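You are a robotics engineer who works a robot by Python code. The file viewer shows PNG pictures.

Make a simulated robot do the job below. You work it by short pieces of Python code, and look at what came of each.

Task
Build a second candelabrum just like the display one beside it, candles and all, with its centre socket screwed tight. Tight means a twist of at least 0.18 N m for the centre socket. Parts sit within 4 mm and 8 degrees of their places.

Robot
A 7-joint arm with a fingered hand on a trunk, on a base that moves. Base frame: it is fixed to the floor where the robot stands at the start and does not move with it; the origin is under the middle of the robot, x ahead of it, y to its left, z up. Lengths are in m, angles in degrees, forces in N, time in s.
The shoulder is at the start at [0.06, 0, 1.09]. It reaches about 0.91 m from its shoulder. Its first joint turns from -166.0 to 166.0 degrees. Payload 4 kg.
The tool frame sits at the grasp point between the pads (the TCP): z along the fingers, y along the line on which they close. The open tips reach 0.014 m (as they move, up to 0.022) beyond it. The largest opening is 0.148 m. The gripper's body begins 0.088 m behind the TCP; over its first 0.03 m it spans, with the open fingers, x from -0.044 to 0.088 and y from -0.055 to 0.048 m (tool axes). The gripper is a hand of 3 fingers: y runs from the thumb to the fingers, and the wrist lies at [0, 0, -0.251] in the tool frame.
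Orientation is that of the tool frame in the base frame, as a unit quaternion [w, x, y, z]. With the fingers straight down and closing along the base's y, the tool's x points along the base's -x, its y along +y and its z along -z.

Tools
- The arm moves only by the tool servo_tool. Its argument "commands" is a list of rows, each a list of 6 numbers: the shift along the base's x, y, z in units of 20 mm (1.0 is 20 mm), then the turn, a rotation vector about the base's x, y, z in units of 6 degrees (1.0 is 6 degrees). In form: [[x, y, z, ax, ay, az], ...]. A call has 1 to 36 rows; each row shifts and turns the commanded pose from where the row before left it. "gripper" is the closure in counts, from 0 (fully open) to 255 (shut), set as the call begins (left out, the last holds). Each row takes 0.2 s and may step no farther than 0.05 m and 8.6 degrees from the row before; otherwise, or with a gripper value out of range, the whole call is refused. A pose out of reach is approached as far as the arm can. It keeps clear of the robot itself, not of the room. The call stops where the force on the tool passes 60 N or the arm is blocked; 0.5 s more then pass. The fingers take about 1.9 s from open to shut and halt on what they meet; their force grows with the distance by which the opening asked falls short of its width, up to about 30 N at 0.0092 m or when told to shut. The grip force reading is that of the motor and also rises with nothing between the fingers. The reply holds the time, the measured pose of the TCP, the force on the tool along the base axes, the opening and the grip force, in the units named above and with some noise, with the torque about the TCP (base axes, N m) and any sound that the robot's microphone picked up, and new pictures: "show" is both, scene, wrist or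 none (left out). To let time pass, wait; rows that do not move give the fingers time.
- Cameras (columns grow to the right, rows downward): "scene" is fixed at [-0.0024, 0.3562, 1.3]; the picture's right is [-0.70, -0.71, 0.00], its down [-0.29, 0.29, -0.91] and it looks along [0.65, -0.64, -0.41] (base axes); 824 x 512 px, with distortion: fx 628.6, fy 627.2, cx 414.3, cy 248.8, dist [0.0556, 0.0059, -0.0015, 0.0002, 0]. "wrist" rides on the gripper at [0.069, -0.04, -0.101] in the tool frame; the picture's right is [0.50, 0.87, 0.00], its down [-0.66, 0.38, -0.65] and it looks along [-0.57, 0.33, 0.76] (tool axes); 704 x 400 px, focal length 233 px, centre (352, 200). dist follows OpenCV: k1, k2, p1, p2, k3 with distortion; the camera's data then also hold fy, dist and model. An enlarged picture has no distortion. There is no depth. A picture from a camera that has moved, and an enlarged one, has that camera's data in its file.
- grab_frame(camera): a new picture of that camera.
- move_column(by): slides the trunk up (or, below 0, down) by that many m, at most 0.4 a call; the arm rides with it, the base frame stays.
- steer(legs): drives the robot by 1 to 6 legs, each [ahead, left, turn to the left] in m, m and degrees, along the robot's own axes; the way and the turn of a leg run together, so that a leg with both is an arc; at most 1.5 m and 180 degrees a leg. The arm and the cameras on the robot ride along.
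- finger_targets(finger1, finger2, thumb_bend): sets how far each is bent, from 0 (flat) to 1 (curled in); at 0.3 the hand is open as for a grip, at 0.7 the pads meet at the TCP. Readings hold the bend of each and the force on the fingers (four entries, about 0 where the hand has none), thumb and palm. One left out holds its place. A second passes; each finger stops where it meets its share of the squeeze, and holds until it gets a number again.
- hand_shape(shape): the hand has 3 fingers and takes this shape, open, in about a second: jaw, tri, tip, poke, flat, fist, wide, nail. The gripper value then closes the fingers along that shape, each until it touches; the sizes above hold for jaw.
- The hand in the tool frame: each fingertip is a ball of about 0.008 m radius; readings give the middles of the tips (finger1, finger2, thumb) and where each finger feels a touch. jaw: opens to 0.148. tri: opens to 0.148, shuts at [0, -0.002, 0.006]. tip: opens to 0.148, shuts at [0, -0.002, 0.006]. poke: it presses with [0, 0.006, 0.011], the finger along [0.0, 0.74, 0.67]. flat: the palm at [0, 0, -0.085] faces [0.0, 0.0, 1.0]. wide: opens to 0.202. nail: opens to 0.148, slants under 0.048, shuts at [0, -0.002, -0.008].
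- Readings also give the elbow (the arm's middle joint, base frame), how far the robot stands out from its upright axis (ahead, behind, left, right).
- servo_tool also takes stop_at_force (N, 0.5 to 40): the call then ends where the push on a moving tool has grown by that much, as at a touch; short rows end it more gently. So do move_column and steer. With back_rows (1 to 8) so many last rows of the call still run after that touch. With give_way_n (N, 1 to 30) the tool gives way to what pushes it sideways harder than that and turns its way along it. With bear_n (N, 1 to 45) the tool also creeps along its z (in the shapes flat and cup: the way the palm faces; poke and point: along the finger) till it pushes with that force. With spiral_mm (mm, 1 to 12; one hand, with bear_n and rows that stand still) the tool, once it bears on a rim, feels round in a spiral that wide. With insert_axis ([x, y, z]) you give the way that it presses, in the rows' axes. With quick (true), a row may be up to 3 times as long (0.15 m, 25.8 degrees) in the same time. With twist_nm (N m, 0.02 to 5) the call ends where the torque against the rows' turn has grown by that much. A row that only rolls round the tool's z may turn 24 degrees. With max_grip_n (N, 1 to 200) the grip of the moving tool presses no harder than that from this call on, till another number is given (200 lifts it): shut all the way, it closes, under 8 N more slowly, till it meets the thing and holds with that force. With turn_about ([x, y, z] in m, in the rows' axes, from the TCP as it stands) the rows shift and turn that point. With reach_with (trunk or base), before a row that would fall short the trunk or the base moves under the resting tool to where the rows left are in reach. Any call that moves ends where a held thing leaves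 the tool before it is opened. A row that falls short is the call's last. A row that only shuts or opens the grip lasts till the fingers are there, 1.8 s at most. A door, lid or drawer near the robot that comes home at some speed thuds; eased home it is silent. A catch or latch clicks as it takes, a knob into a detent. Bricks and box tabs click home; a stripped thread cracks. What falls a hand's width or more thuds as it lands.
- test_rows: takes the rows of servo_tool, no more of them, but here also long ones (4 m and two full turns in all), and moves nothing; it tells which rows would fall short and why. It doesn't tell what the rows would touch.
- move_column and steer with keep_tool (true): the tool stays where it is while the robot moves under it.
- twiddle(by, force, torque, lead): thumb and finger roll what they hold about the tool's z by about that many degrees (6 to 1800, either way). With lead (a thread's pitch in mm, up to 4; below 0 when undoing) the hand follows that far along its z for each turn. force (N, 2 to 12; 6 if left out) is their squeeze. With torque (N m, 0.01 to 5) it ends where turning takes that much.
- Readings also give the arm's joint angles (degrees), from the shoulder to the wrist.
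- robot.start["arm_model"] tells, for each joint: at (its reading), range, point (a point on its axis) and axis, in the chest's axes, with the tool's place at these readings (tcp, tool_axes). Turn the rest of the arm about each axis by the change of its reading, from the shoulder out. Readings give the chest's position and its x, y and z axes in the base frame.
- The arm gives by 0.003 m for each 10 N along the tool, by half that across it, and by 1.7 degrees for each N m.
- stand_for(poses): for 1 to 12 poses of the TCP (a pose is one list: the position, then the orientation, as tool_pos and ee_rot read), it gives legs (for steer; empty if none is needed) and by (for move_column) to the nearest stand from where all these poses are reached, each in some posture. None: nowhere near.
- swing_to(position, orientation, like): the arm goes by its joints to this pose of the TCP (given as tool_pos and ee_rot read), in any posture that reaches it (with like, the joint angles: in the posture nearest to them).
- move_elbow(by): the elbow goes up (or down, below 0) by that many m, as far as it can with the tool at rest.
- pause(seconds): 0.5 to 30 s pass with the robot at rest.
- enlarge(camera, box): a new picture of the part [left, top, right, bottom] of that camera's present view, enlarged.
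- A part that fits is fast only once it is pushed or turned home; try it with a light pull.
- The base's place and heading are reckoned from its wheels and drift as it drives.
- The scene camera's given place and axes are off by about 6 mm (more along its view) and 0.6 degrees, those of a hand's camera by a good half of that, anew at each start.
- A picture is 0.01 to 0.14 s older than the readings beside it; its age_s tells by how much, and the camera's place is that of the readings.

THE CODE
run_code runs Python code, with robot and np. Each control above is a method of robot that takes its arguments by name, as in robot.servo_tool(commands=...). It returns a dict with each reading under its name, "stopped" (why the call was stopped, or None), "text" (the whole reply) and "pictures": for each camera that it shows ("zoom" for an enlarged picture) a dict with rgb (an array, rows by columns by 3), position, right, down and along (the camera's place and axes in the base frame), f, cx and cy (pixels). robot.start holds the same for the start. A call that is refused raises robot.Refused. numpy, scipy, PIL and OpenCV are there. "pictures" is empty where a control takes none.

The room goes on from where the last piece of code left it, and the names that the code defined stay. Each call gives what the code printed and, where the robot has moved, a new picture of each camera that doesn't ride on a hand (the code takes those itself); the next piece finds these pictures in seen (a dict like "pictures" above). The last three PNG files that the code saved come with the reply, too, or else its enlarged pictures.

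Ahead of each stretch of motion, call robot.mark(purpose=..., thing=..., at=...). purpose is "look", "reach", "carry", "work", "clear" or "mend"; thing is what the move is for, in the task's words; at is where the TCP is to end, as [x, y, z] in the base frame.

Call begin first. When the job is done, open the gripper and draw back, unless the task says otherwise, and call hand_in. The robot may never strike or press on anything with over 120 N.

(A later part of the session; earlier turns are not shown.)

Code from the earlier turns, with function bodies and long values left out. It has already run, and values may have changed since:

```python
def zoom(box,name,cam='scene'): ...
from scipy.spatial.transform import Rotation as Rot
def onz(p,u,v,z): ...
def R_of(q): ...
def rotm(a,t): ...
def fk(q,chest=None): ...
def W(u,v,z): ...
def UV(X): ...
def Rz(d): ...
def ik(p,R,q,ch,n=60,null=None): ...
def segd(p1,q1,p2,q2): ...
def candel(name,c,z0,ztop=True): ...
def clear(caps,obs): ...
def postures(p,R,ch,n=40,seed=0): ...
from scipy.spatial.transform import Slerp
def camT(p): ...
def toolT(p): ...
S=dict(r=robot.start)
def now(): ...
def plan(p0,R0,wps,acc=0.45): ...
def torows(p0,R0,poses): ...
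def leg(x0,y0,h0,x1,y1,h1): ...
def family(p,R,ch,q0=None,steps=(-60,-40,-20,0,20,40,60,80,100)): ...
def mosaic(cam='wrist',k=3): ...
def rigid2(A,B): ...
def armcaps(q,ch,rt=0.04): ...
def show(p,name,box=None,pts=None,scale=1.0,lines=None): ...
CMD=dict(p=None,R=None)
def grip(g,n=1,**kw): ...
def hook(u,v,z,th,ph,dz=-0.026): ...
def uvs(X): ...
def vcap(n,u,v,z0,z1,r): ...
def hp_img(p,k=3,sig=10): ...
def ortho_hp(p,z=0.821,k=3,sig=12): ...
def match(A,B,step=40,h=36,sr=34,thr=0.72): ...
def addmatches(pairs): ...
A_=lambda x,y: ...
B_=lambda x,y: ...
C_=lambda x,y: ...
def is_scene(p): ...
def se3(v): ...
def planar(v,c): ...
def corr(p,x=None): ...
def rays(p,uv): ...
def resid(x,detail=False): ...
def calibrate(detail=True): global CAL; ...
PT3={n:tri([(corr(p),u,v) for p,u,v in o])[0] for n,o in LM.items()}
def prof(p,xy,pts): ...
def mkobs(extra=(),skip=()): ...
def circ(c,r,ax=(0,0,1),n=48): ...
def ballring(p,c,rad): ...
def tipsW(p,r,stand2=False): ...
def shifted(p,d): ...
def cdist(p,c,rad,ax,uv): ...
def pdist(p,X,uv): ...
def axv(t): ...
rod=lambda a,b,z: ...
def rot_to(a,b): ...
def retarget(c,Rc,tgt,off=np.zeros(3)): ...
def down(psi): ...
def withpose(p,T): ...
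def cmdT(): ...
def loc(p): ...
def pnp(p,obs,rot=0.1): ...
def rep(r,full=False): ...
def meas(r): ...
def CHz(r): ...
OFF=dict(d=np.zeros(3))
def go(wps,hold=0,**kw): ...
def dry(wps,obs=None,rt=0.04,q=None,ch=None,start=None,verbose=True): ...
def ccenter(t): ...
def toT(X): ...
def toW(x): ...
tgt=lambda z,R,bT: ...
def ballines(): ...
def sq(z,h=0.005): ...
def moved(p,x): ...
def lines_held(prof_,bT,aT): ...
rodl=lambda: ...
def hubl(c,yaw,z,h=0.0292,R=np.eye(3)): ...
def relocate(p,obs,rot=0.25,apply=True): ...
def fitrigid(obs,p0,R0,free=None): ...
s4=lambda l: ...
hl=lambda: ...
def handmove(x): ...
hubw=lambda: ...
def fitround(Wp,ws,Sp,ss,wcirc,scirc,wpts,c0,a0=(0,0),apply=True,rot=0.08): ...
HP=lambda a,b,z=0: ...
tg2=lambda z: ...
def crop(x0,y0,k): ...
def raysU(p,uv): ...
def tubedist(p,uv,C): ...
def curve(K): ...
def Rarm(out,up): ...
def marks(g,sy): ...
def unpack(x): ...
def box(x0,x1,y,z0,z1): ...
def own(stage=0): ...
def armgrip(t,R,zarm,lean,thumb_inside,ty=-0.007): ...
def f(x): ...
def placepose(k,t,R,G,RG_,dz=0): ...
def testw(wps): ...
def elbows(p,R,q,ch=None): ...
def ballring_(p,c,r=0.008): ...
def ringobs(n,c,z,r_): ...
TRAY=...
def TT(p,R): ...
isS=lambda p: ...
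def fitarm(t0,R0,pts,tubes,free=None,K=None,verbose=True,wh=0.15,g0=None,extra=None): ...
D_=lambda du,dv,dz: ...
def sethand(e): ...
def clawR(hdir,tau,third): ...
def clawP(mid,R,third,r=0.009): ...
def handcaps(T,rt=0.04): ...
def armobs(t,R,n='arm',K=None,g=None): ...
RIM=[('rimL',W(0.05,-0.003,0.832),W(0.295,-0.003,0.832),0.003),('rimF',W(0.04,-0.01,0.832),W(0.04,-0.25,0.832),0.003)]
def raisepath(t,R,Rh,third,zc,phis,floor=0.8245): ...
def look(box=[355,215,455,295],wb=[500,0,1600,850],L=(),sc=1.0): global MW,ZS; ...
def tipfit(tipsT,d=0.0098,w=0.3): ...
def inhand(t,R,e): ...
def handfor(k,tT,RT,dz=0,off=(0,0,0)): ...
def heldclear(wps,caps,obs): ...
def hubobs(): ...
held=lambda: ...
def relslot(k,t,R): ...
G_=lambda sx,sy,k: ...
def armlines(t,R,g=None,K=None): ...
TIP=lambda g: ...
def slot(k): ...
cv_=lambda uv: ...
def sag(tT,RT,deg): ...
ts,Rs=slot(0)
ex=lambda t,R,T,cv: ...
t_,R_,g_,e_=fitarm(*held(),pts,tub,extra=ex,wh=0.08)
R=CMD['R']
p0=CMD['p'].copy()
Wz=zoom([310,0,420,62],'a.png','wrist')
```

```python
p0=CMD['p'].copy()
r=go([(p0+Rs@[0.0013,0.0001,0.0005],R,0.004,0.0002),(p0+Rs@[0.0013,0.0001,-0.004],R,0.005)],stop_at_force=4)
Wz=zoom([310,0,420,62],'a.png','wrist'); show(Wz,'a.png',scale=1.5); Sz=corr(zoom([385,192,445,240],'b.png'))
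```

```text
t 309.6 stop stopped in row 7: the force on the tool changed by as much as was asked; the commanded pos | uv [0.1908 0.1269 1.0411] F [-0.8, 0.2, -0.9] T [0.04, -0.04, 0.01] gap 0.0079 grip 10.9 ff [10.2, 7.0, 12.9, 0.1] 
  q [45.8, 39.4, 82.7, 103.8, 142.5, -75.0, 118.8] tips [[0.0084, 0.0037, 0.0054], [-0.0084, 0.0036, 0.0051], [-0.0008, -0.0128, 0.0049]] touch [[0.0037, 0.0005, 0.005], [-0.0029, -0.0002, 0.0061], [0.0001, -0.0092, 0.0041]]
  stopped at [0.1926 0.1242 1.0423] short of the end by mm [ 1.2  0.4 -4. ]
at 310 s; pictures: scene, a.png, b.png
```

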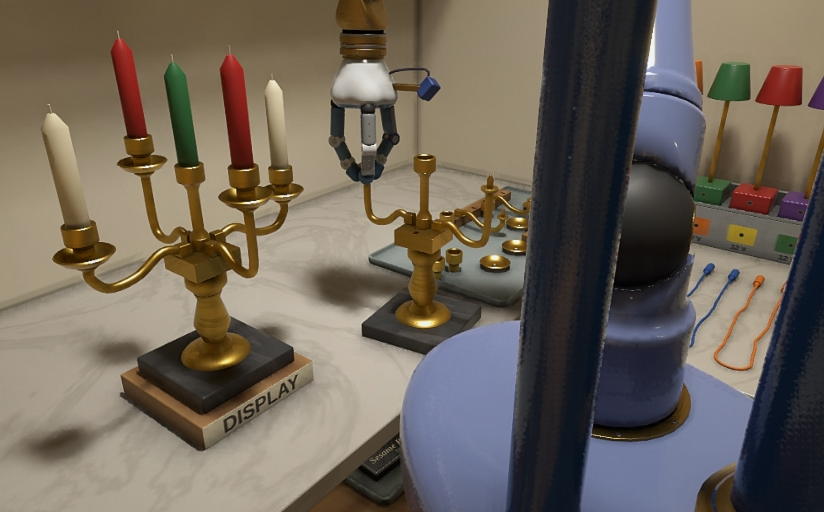

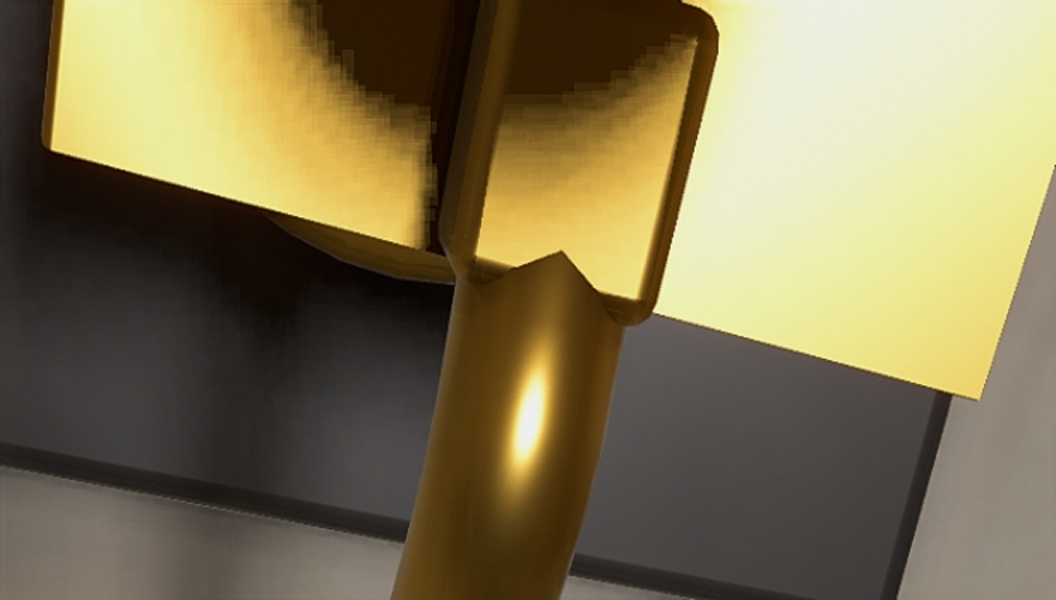

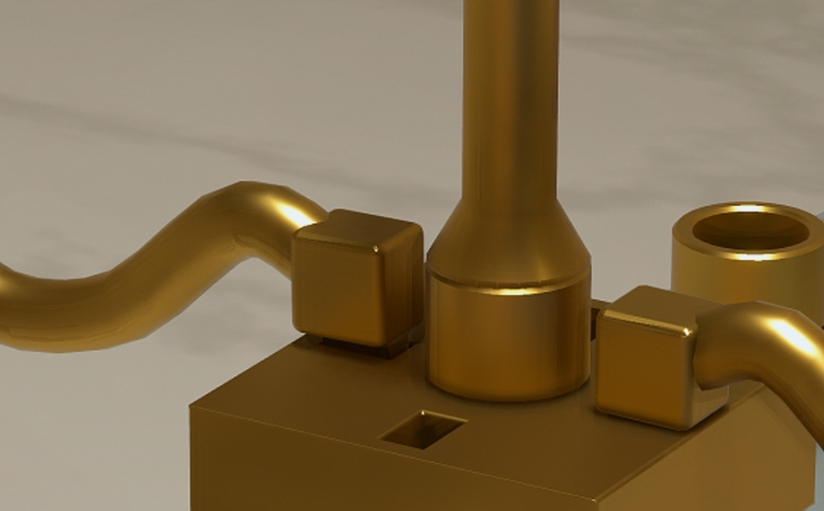

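```python
CMD['p']=meas(S['r'])+OFF['d']; p0=CMD['p'].copy(); R=CMD['R']
piv=ts+[0,0,-0.008]; Q=rotm(Rs[:,1],np.radians(-2.2)); p1=piv+Q@(p0-piv)
r=go([(p1+[0,0,-0.0005],Q@R,0.012,0.0005),(p1+[0,0,-0.0045],Q@R,0.005)],stop_at_force=4)
Wz=zoom([310,0,420,62],'a.png','wrist'); show(Wz,'a.png',scale=1.5); Sz=corr(zoom([385,192,445,240],'b.png'))
```

```text
t 312.6 stop stopped in row 10: the force on the tool changed by as much as was asked; the commanded po | uv [0.1904 0.1274 1.0414] F [0.7, 0.0, 0.5] T [0.03, -0.02, 0.0] gap 0.0076 grip 11.5 ff [9.9, 7.3, 12.8, 0.1] 
  q [48.6, 38.8, 84.3, 106.1, 142.5, -72.1, 118.6] tips [[0.0084, 0.0037, 0.0054], [-0.0084, 0.0036, 0.0051], [-0.0008, -0.0128, 0.0049]] touch [[0.0036, 0.0003, 0.0049], [-0.0037, 0.0002, 0.0059], [-0.0005, -0.0089, 0.0031]]
  stopped at [0.1923 0.1244 1.0422] short of the end by mm [-2.7 -0.7 -1.8]
at 313 s; pictures: scene, a.png, b.png
```

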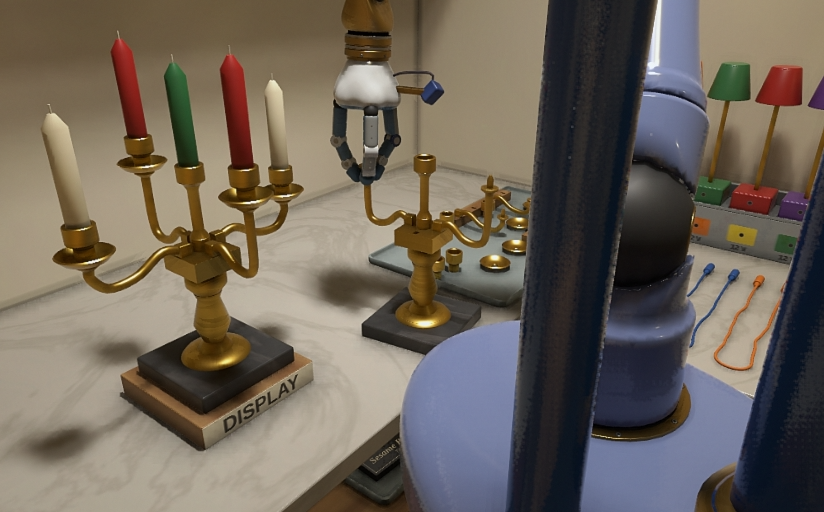

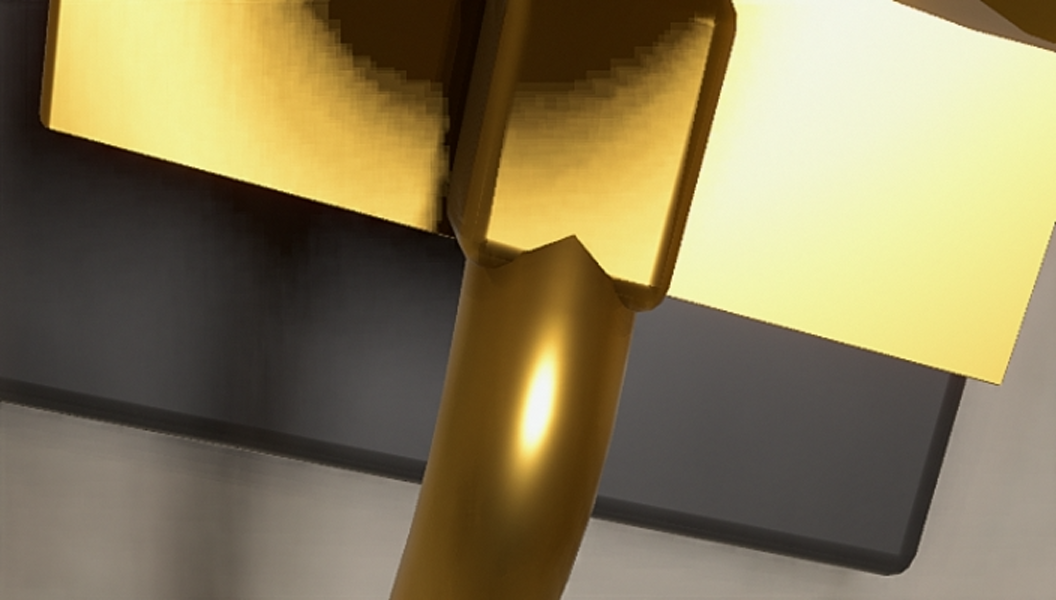

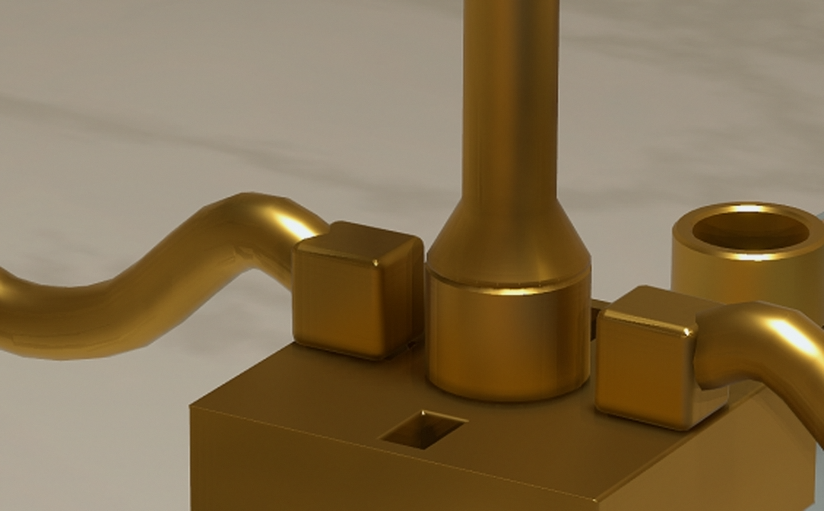

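```python
CMD['R']=Q@R; CMD['p']=meas(S['r'])+np.array([0.0008,-0.001,0.0008])
BUILT=armobs(*slot(2),n='A')+armobs(*slot(0),n='B')
def room(skip=(),extra=()): return [o for o in mkobs(skip=('rod','cs'))+TRAY+hubobs()+BUILT+list(extra) if o[0] not in skip]
PANS={n:ringobs(n,PT3[n],0.832,0.027) for n in ('pan1','pan2','pan3','pan4')}
gval=lambda r_:int(round(255*(1-(2*(r_-0.008))/0.148)))
Rp=down(-85); GP=np.r_[PT3['pan1'][:2],0.8237+0.0145]
up=CMD['p']+[0,0,0.05]; sl=Slerp([0,1],Rot.from_matrix([CMD['R'],Rp]))
w1=[(up,CMD['R'],0.12,0.008),(W(0.19,0.02,1.085),sl(0.3).as_matrix(),0.25,0.05),(GP+[0,0,0.06],Rp,0.25,0.02),(GP+[0,0,0.022],Rp,0.12)]
q=dry(w1,obs=room(),rt=0.032); dry([(GP,Rp,0.02)],obs=room(extra=PANS['pan2']+RIM),rt=0.044,q=q,start=(w1[-1][0],Rp))
robot.mark(purpose='clear',thing='second high arm',at=[float(x) for x in up])
grip(180,n=2)
robot.mark(purpose='reach',thing='first drip pan',at=[float(x) for x in GP])
r=go(w1,gripper=gval(0.044))
M39,Z39=look(box=[455,225,545,295],wb=[400,0,1700,850],L=[circ(np.r_[PT3['pan1'][:2],0.8325],0.027),circ(np.r_[PT3['pan1'][:2],0.826],0.0045)])
Zq=corr(zoom([345,150,515,265],'c.png'))
```

```text
rows 19 ikerr 0.0000 clear 0.0117 ('th', 'Bcollar') q_end [ 67.  76.  81. 101. 102. -79.  -2.] elbow [-0.205 -0.097  1.164] margin [96. 42. 57. 44. 18. 26. 53.] maxstep 10.0
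 test: every row is in reach
rows 6 ikerr 0.0000 clear 0.0101 ('f1m', 'pan2') q_end [ 67.  78.  79. 101. 100. -78.  -2.] elbow [-0.203 -0.1    1.153] margin [ 97.  40.  66.  46.  62.  36. 170.] maxstep 0.0
t 314.1 stop  | uv [0.1889 0.1276 1.0402] F [0.4, 0.28, 0.3] T [0.02, 0.01, 0.03] gap 0.0436 grip 0.0 ff [0.0, 0.0, 0.0, 0.0] 
  q [48.8, 38.7, 84.4, 106.3, 142.5, -72.0, 118.6] tips [[0.0249, 0.0133, 0.0054], [-0.026, 0.0152, 0.0059], [-0.0002, -0.0304, 0.0057]] touch None
t 318.3 stop  | uv [ 0.1125 -0.117   0.8586] F [0.3, 0.3, -0.2] T [-0.02, 0.0, 0.01] gap 0.0715 grip 0.1 ff [0.0, 0.0, 0.1, 0.1] 
  q [67.4, 76.6, 80.9, 100.8, 102.4, -79.1, -4.0] tips [[0.0383, 0.0228, 0.0059], [-0.0383, 0.0213, 0.0063], [-0.0001, -0.0442, 0.006]] touch None
  cmd-meas mm [ 3.  -0.1  2.2] deg [0.64 0.34 1.12]
at 318 s; pictures: scene, m.png, z.png, c.png
```

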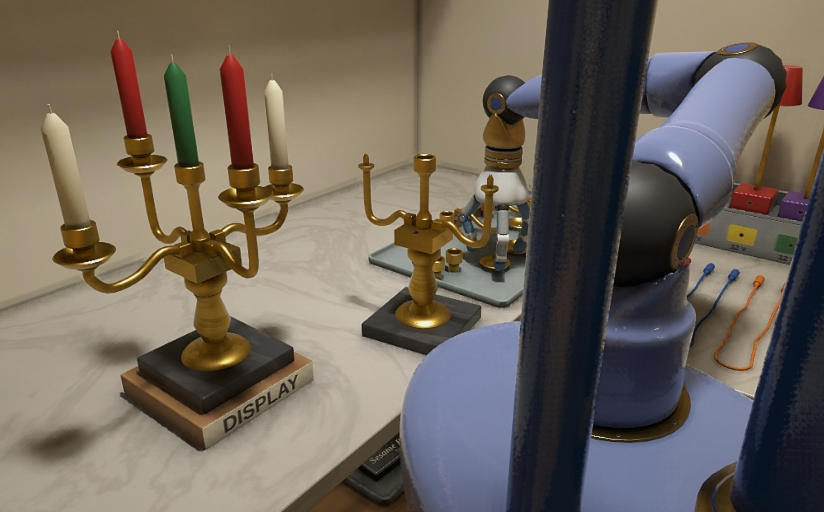

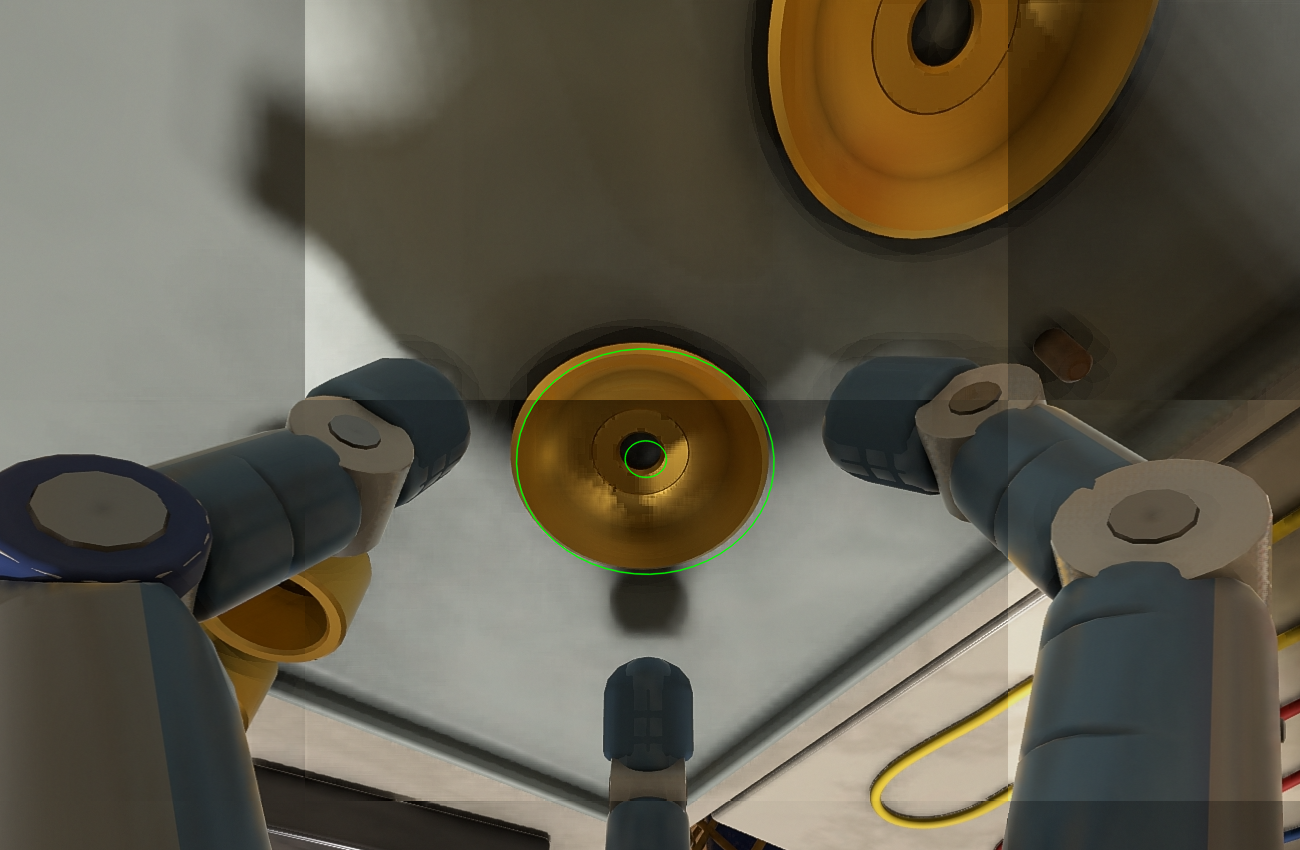

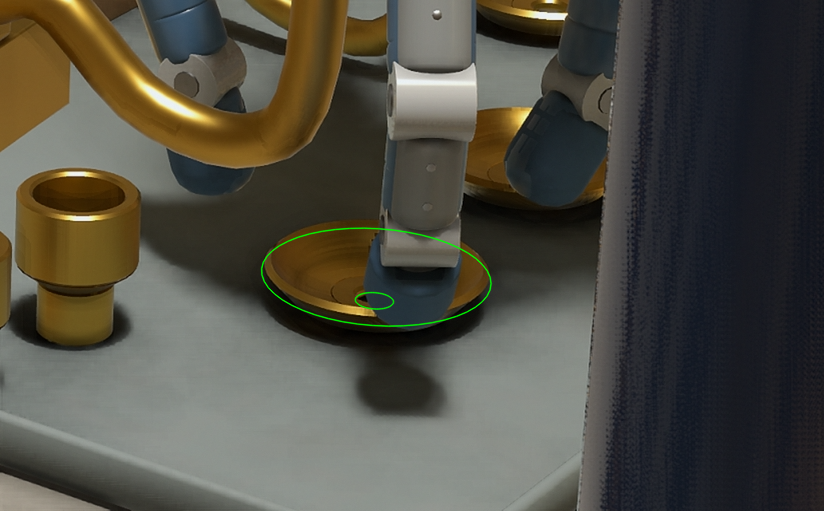

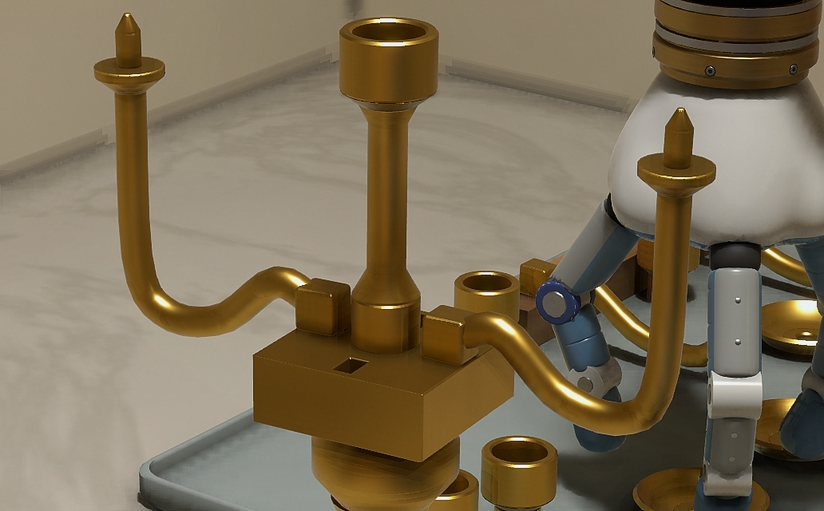

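```python
c=onz(loc(M39),400+640,456,0.8345); c2=onz(Z39,376,268,0.8345); print(UV(c),UV(c2),UV(PT3['pan1']))
r=go([(np.r_[CMD['p'][:2]+[0.001,0.0],0.8237+0.0125],Rp,0.02)],stop_at_force=2.5)
print(toW([0,0,0.0145])[2])
r=grip(255,max_grip_n=8)
M40,Z40=look(box=[455,225,545,295],wb=[400,0,1700,850])
```

```text
[ 0.1197 -0.1216  0.8345] [ 0.1158 -0.1177  0.8345] [ 0.1155 -0.1175  0.8276]
t 320.3 stop stopped in row 7: the force on the tool changed by as much as was asked; the commanded pos | uv [ 0.1141 -0.1165  0.8391] F [0.2, 0.8, 0.0] T [-0.06, 0.0, -0.04] gap 0.0719 grip 0.1 ff [0.4, 0.1, 0.1, 0.0] 
  q [66.8, 77.7, 78.9, 100.8, 100.8, -77.3, -3.5] tips [[0.0383, 0.0228, 0.0059], [-0.0383, 0.0213, 0.0063], [-0.0001, -0.0442, 0.006]] touch [[0.041, 0.0188, 0.015], None, None]
  stopped at [ 0.1163 -0.1177  0.8408] short of the end by mm [ 0.2  0.  -4.6]
0.8263474522004716
t 322.1 stop  | uv [ 0.114  -0.1164  0.8393] F [0.0, 0.06, 0.61] T [0.01, 0.03, 0.0] gap 0.0472 grip 8.3 ff [6.9, 6.3, 5.7, 0.0] 
  q [66.8, 77.7, 78.9, 100.7, 100.9, -77.3, -3.5] tips [[0.0261, 0.0152, 0.0059], [-0.0276, 0.015, 0.0055], [-0.0001, -0.0296, 0.0066]] touch [[0.021, 0.0132, 0.0047], [-0.0229, 0.0137, 0.0083], [-0.0011, -0.0247, 0.0045]]
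at 322 s; pictures: scene, m.png, z.png
```

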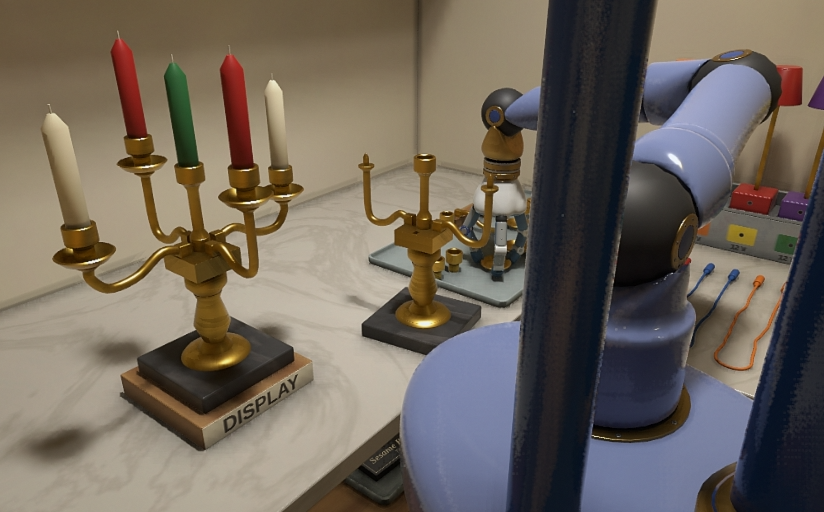

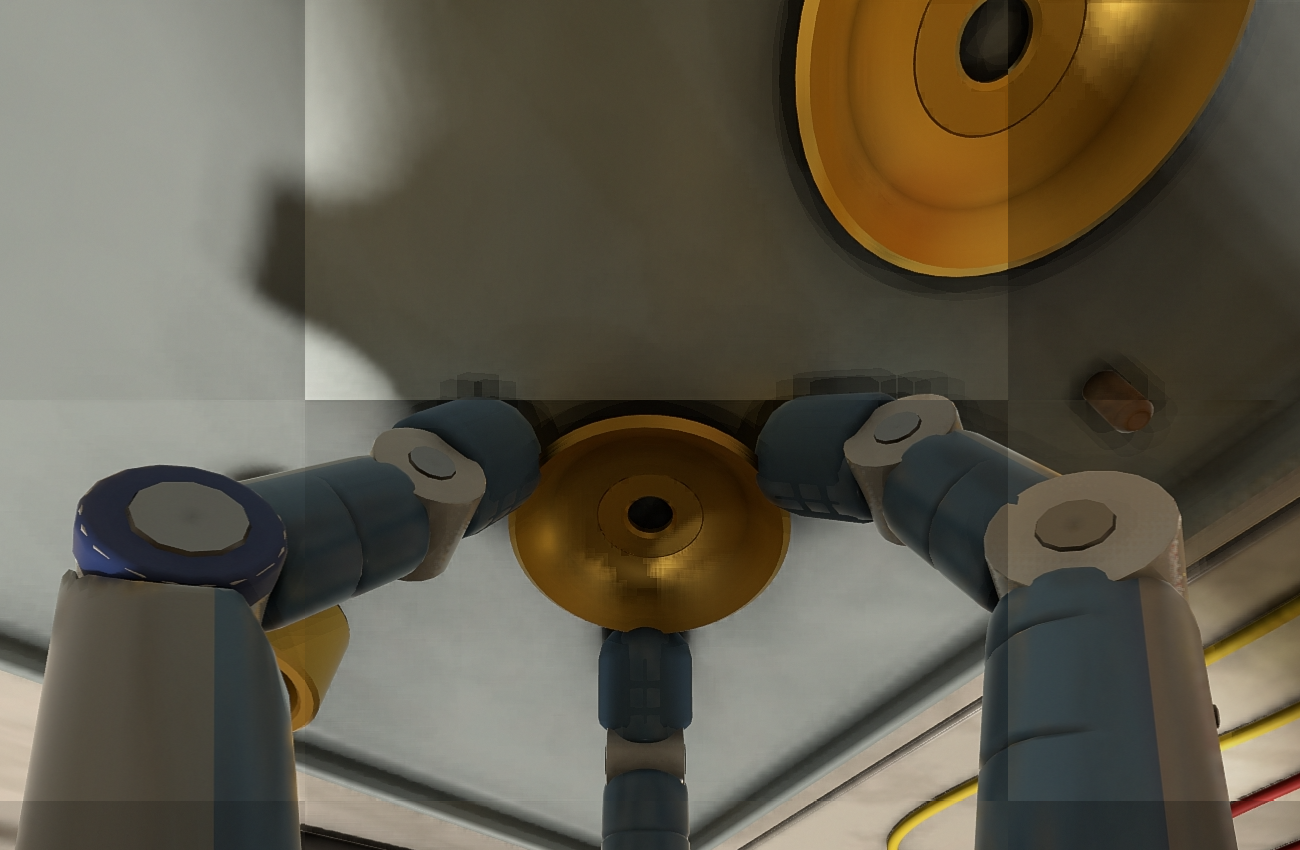

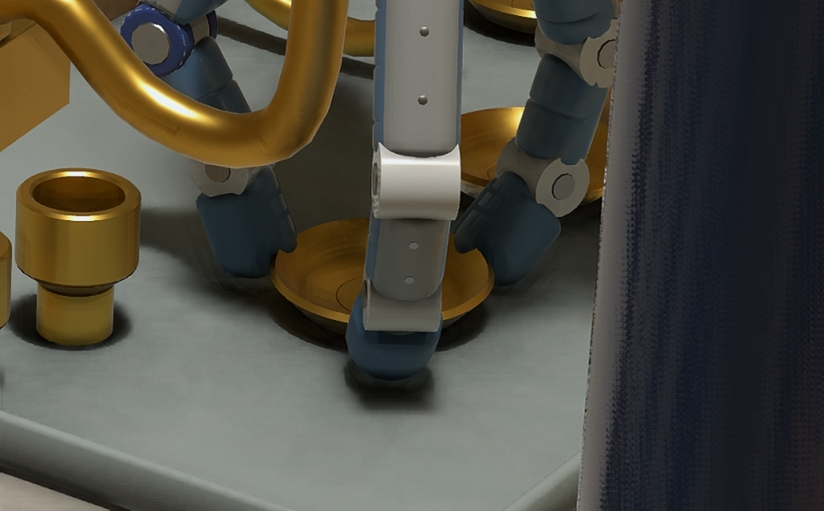

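```python
Wz=zoom([295,125,405,222],'a.png','wrist'); show(Wz,'a.png',scale=1.5); Sz=corr(zoom([470,245,520,282],'b.png'))
print(S['r']['text'])
```

```text
time_s: 322.1
tool_pos: [0.6035, -0.4259, 0.8402]
ee_rot: [-0.002, 0.792, -0.61, -0.006]
force: [0.5, -0.5, 1.3]
mean force: [0.0, 0.06, 0.61]
wrist_torque: [0.01, 0.03, 0.0]
finger_gap: 0.0472
grip_force: 8.3
shape: tip
bend: [0.58, 0.57, 0.57]
finger forces: [6.9, 6.3, 0.0, 0.0, 5.7, 0.0]
fingertips: [[0.0261, 0.0152, 0.0059], [-0.0276, 0.015, 0.0055], [-0.0001, -0.0296, 0.0066]]
touch: [[0.021, 0.0132, 0.0047], [-0.0229, 0.0137, 0.0083], [-0.0011, -0.0247, 0.0045]]
joint angles: [66.8, 77.7, 78.9, 100.7, 100.9, -77.3, -3.5]
elbow: [0.2888, -0.4553, 1.1603]
joints allow a turn about the tool's z of: [210.0, -170.0]
trunk travel left (down, up): [-0.527, 0.063]
robot x, y, heading: [0.1815, -0.1044, -20.5]
stands out: [0.61, 0.338, 0.32, 0.366]
chest position: [0.1787, -0.1069, 1.0922]
chest axes: [[0.9381, -0.3463, 0.0], [0.3463, 0.9381, 0.0], [0.0, 0.0, 1.0]]
at 322 s; pictures: a.png, b.png
```

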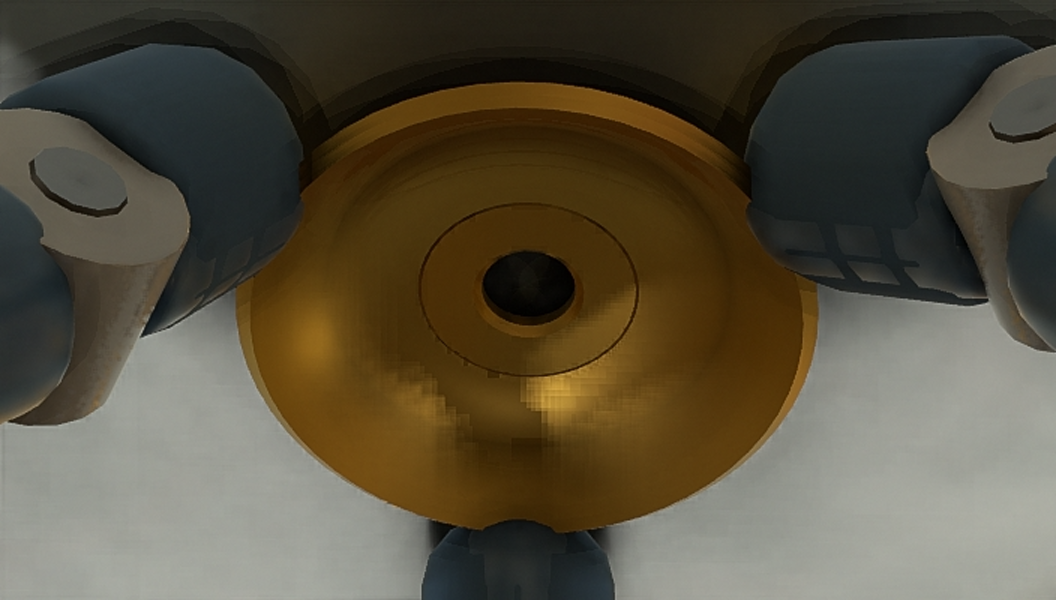

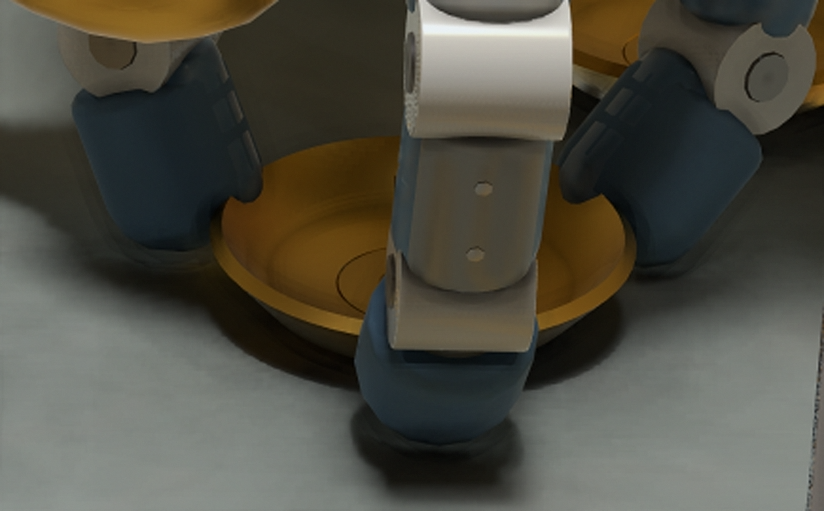

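```python
CMD['p'][2]=0.8387; OFF['d']=CMD['p']-meas(S['r']); p0=CMD['p'].copy()
robot.mark(purpose='carry',thing='first drip pan',at=[float(x) for x in W(0.19,0.124,1.06)])
r=go([(p0+[0,0,-0.002],Rp,0.01)],hold=1)
r=go([(p0+[0,0,0.012],Rp,0.03)],hold=1)
Wz=zoom([295,125,405,222],'a.png','wrist'); Sz=corr(zoom([470,240,520,277],'b.png'))
```

```text
t 323.0 stop  | uv [ 0.1137 -0.116   0.8412] F [-0.7, 0.2, 5.5] T [0.11, 0.11, -0.02] gap 0.0319 grip 7.9 ff [2.5, 7.3, 1.9, 0.1] 
  q [66.7, 77.7, 78.9, 100.6, 101.1, -77.4, -3.6] tips [[0.015, 0.0085, 0.003], [-0.0164, 0.0104, 0.0026], [0.0004, -0.019, 0.004]] touch [[0.0094, 0.0077, 0.0014], [-0.0144, 0.0112, 0.0124], [-0.0039, -0.0152, 0.0001]]
  cmd-meas mm [ 2.5 -1.2 -3.3] deg [0.59 0.46 1.19]
t 324.7 stop stopped in row 4: the held thing left the tool; the commanded pose is now the measured one | uv [ 0.114  -0.1164  0.8515] F [0.1, -0.6, 0.4] T [0.01, 0.0, -0.03] gap 0.0079 grip 6.1 ff [0.0, 0.0, 0.0, 0.0] 
  q [67.0, 76.6, 79.8, 100.8, 102.2, -78.0, -3.8] tips [[0.0149, 0.0087, 0.0061], [-0.0168, 0.0098, 0.0058], [0.0001, -0.0059, 0.0056]] touch None
  stopped at [ 0.1163 -0.1177  0.8492] short of the end by mm [0.  0.  1.5]
at 325 s; pictures: scene, a.png, b.png
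```

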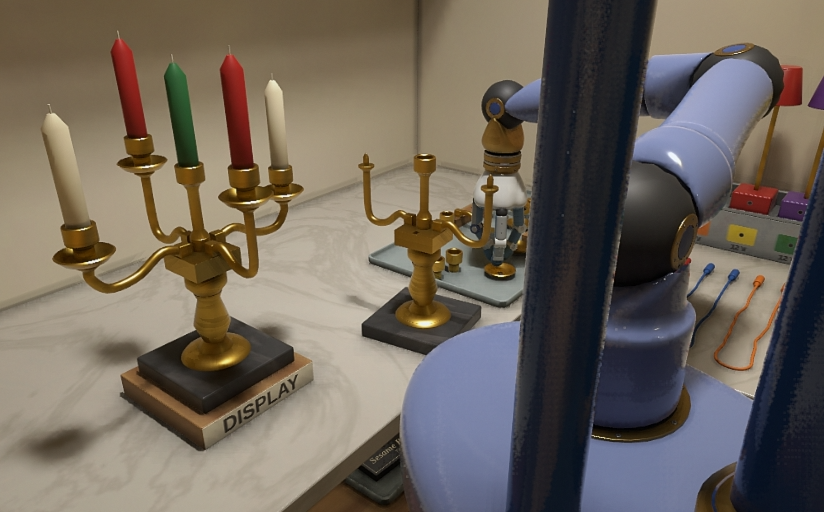

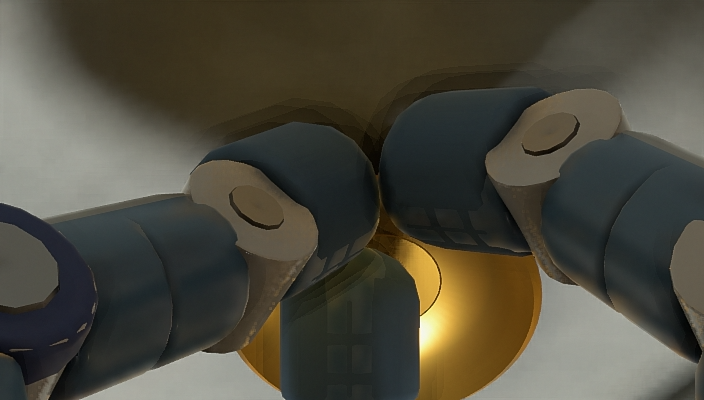

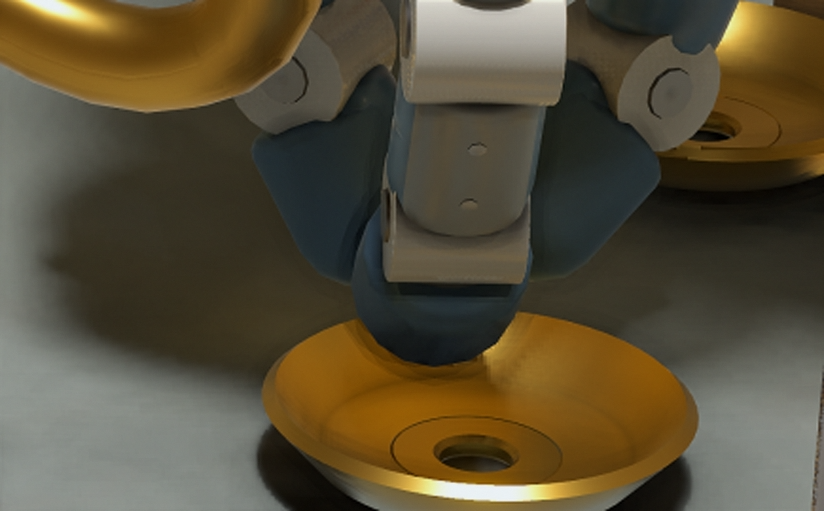

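```python
def measR(r): return Rot.from_matrix([now()[1],R_of(r['ee_rot']),fk(r['joint angles'],CHz(r))[0][:3,:3]]).mean().as_matrix()
CMD['R']=measR(S['r']); CMD['p']=meas(S['r'])+np.array([0.0015,-0.001,-0.001]); OFF['d']=CMD['p']-meas(S['r'])
PANH=0.0082
c=onz(Sz,480,412,0.8237+PANH); print(UV(c))
robot.mark(purpose='mend',thing='first drip pan',at=[float(c[0]),float(c[1]),0.838])
r=go([(np.r_[c[:2],0.8237+0.015+0.013],Rp,0.03)],gripper=gval(0.0405),hold=2)
M41,Z41=look(box=[465,235,535,290],wb=[600,200,1500,850],L=[circ(c,0.027)],sc=1.3)
```

```text
[ 0.0955 -0.0998  0.8319]
t 326.8 stop  | uv [ 0.0939 -0.0985  0.8524] F [-0.52, 0.16, -0.37] T [-0.01, -0.01, 0.03] gap 0.0639 grip 0.1 ff [0.1, 0.0, 0.1, 0.0] 
  q [70.5, 75.0, 80.1, 107.7, 101.8, -76.2, 0.5] tips [[0.0346, 0.0202, 0.0059], [-0.0351, 0.0204, 0.0065], [0.0001, -0.041, 0.0063]] touch None
  cmd-meas mm [ 1.3 -1.3 -0.3] deg [ 0.08 -0.    0.24]
at 327 s; pictures: scene, m.png, z.png
```

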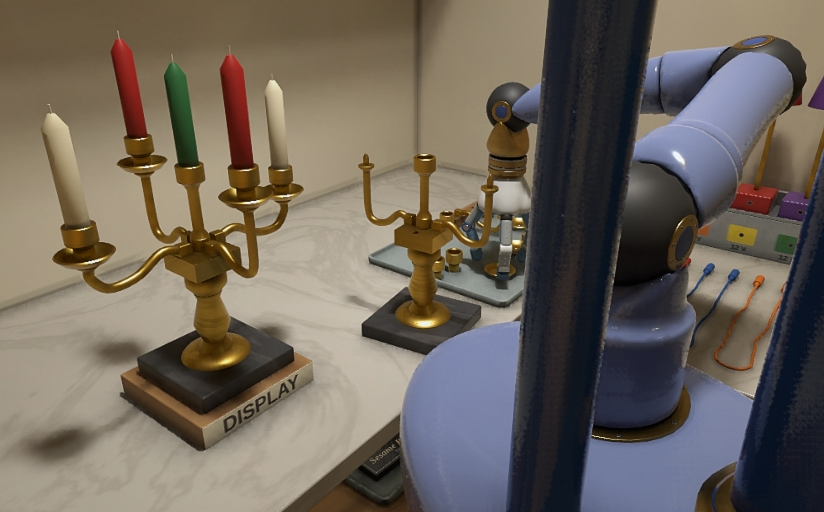

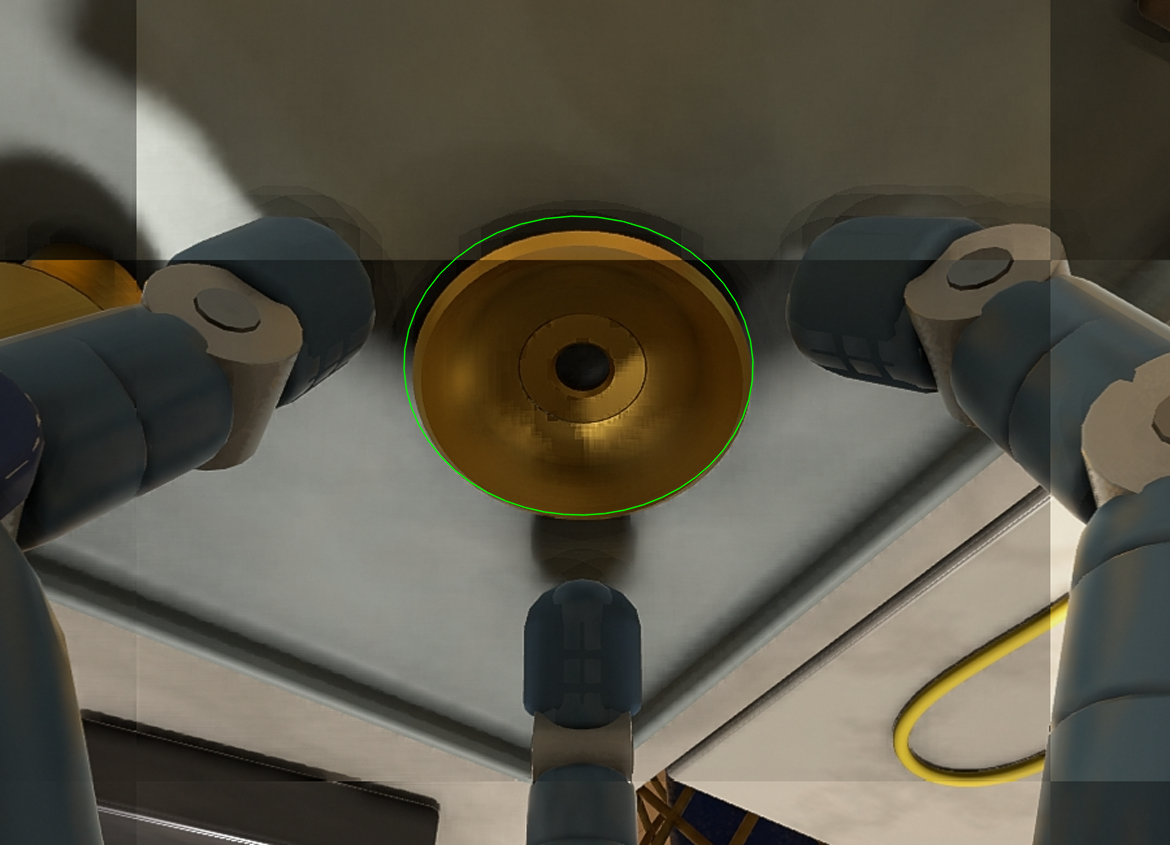

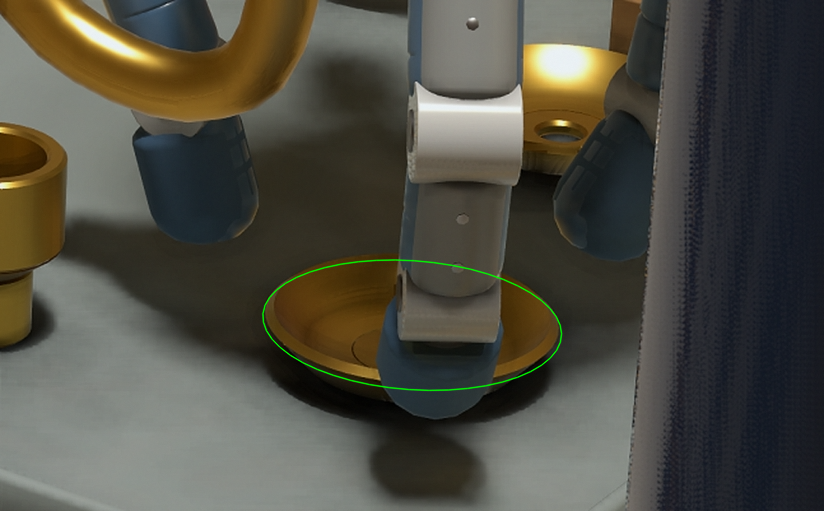

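```python
p1=CMD['p']+Rp@np.array([-0.866,0.5,0])*0.0015; p1[2]=0.8237+0.0165
robot.mark(purpose='reach',thing='first drip pan',at=[float(x) for x in p1])
r=go([(p1,Rp,0.03)])
r=rep(robot.servo_tool(commands=[[0]*6]*4,bear_n=14))
Sz=corr(zoom([475,250,525,287],'b.png'))
```

```text
t 327.6 stop  | uv [ 0.094  -0.0982  0.8432] F [0.8, 0.4, -0.1] T [0.01, 0.01, -0.01] gap 0.0639 grip 0.0 ff [0.1, 0.1, 0.1, 0.0] 
  q [70.4, 75.7, 78.9, 108.1, 100.7, -75.2, 0.9] tips [[0.0346, 0.0202, 0.0059], [-0.0351, 0.0204, 0.0065], [0.0001, -0.041, 0.0063]] touch None
  cmd-meas mm [ 0.8 -1.  -1.6] deg [ 0.04 -0.17  0.19]
t 328.5 stop  | uv [ 0.0945 -0.0957  0.8384] F [-0.1, -0.28, 9.93] T [-0.11, 0.07, 0.0] gap 0.0655 grip 0.0 ff [7.3, 4.4, 2.5, 0.0] 
  q [70.0, 75.8, 78.3, 108.0, 100.3, -74.9, 1.2] tips [[0.0346, 0.0202, 0.0059], [-0.0351, 0.0204, 0.0065], [0.0001, -0.041, 0.0063]] touch [[0.0347, 0.0194, 0.0149], [-0.0362, 0.0195, 0.0145], [0.0, -0.0436, 0.0152]]
at 329 s; pictures: scene, b.png
```

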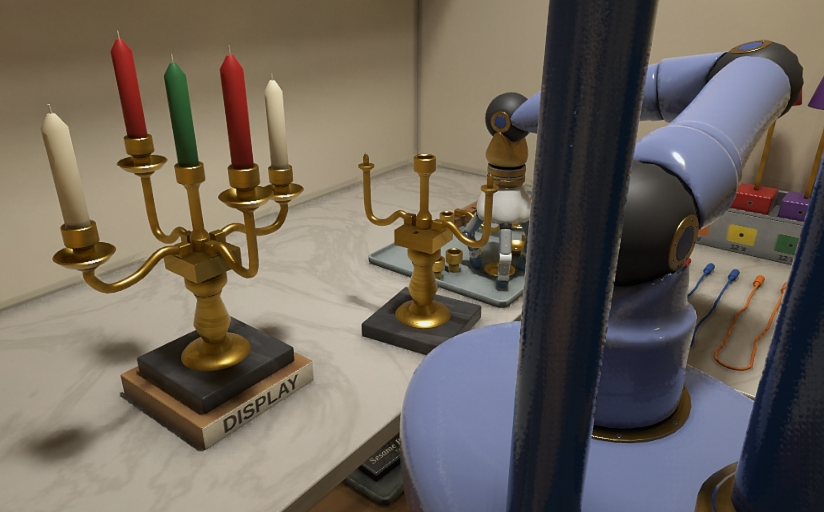

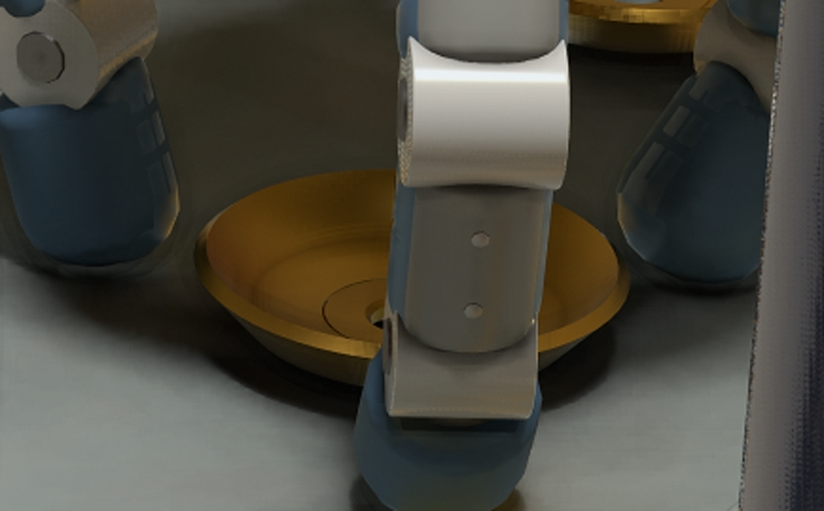

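```python
r=rep(robot.servo_tool(commands=[[0]*6]*4,bear_n=12,gripper=255,max_grip_n=4))
Sz=corr(zoom([475,250,525,287],'b.png')); Wz=zoom([295,125,405,222],'a.png','wrist')
```

```text
t 329.8 stop  | uv [ 0.0943 -0.0963  0.8402] F [-0.14, -0.66, 12.6] T [-0.02, 0.01, 0.02] gap 0.0448 grip 2.9 ff [5.7, 5.1, 5.7, 0.1] 
  q [70.1, 75.7, 78.4, 108.1, 100.3, -74.8, 1.2] tips [[0.0315, 0.0182, 0.0059], [-0.029, 0.0165, 0.0059], [-0.0002, -0.028, 0.0056]] touch [[0.03, 0.0179, 0.0131], [-0.0276, 0.0144, 0.0129], [-0.0005, -0.0292, 0.0136]]
at 330 s; pictures: scene, b.png, a.png
```

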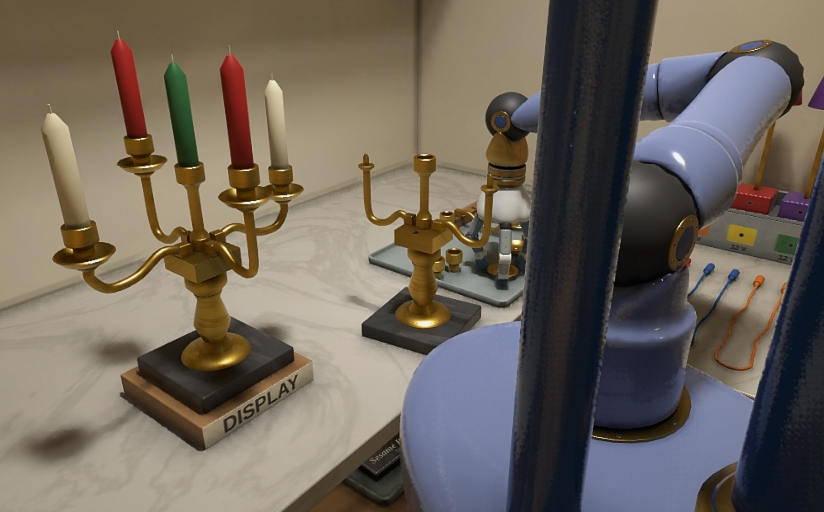

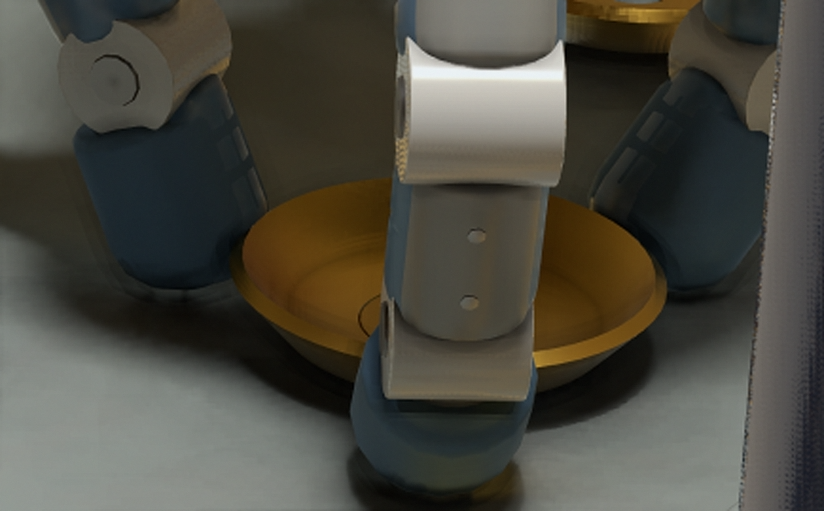

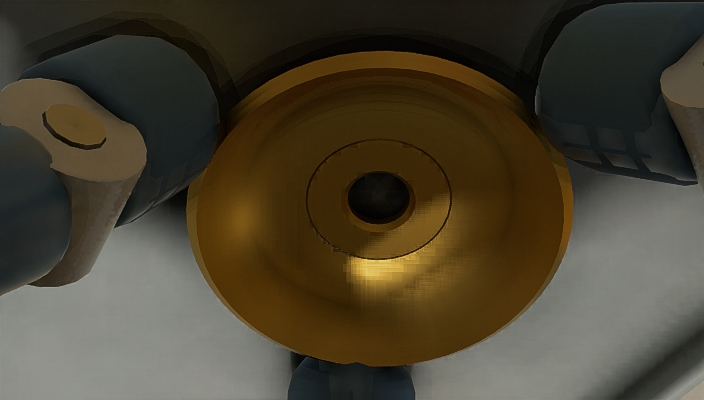

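```python
robot.mark(purpose='carry',thing='first drip pan',at=[float(x) for x in W(0.19,0.124,1.06)])
CMD['p']=meas(S['r'])+OFF['d']
r=go([(CMD['p']+[0,0,0.018],Rp,0.025)],hold=1)
CMD['p']=meas(S['r'])+np.array([0.001,-0.001,-0.0005]); OFF['d']=CMD['p']-meas(S['r']); print(UV(CMD['p']))
Sz=corr(zoom([475,243,525,280],'b.png')); Wz=zoom([295,125,405,222],'a.png','wrist')
```

```text
t 331.0 stop  | uv [ 0.0927 -0.098   0.8521] F [0.2, 0.4, -0.5] T [0.0, 0.0, 0.02] gap 0.0466 grip 4.3 ff [3.4, 3.5, 3.4, 0.0] 
  q [70.7, 74.4, 79.5, 108.3, 101.8, -75.5, 0.7] tips [[0.0302, 0.0182, 0.0066], [-0.0282, 0.0153, 0.0067], [0.0001, -0.0269, 0.0066]] touch [[0.0249, 0.016, 0.0044], [-0.0229, 0.0133, 0.005], [0.0009, -0.0208, 0.0053]]
  cmd-meas mm [2.7 0.9 4.2] deg [-0.15 -0.13  0.21]
[ 0.0936 -0.0996  0.8512]
at 331 s; pictures: scene, b.png, a.png
```

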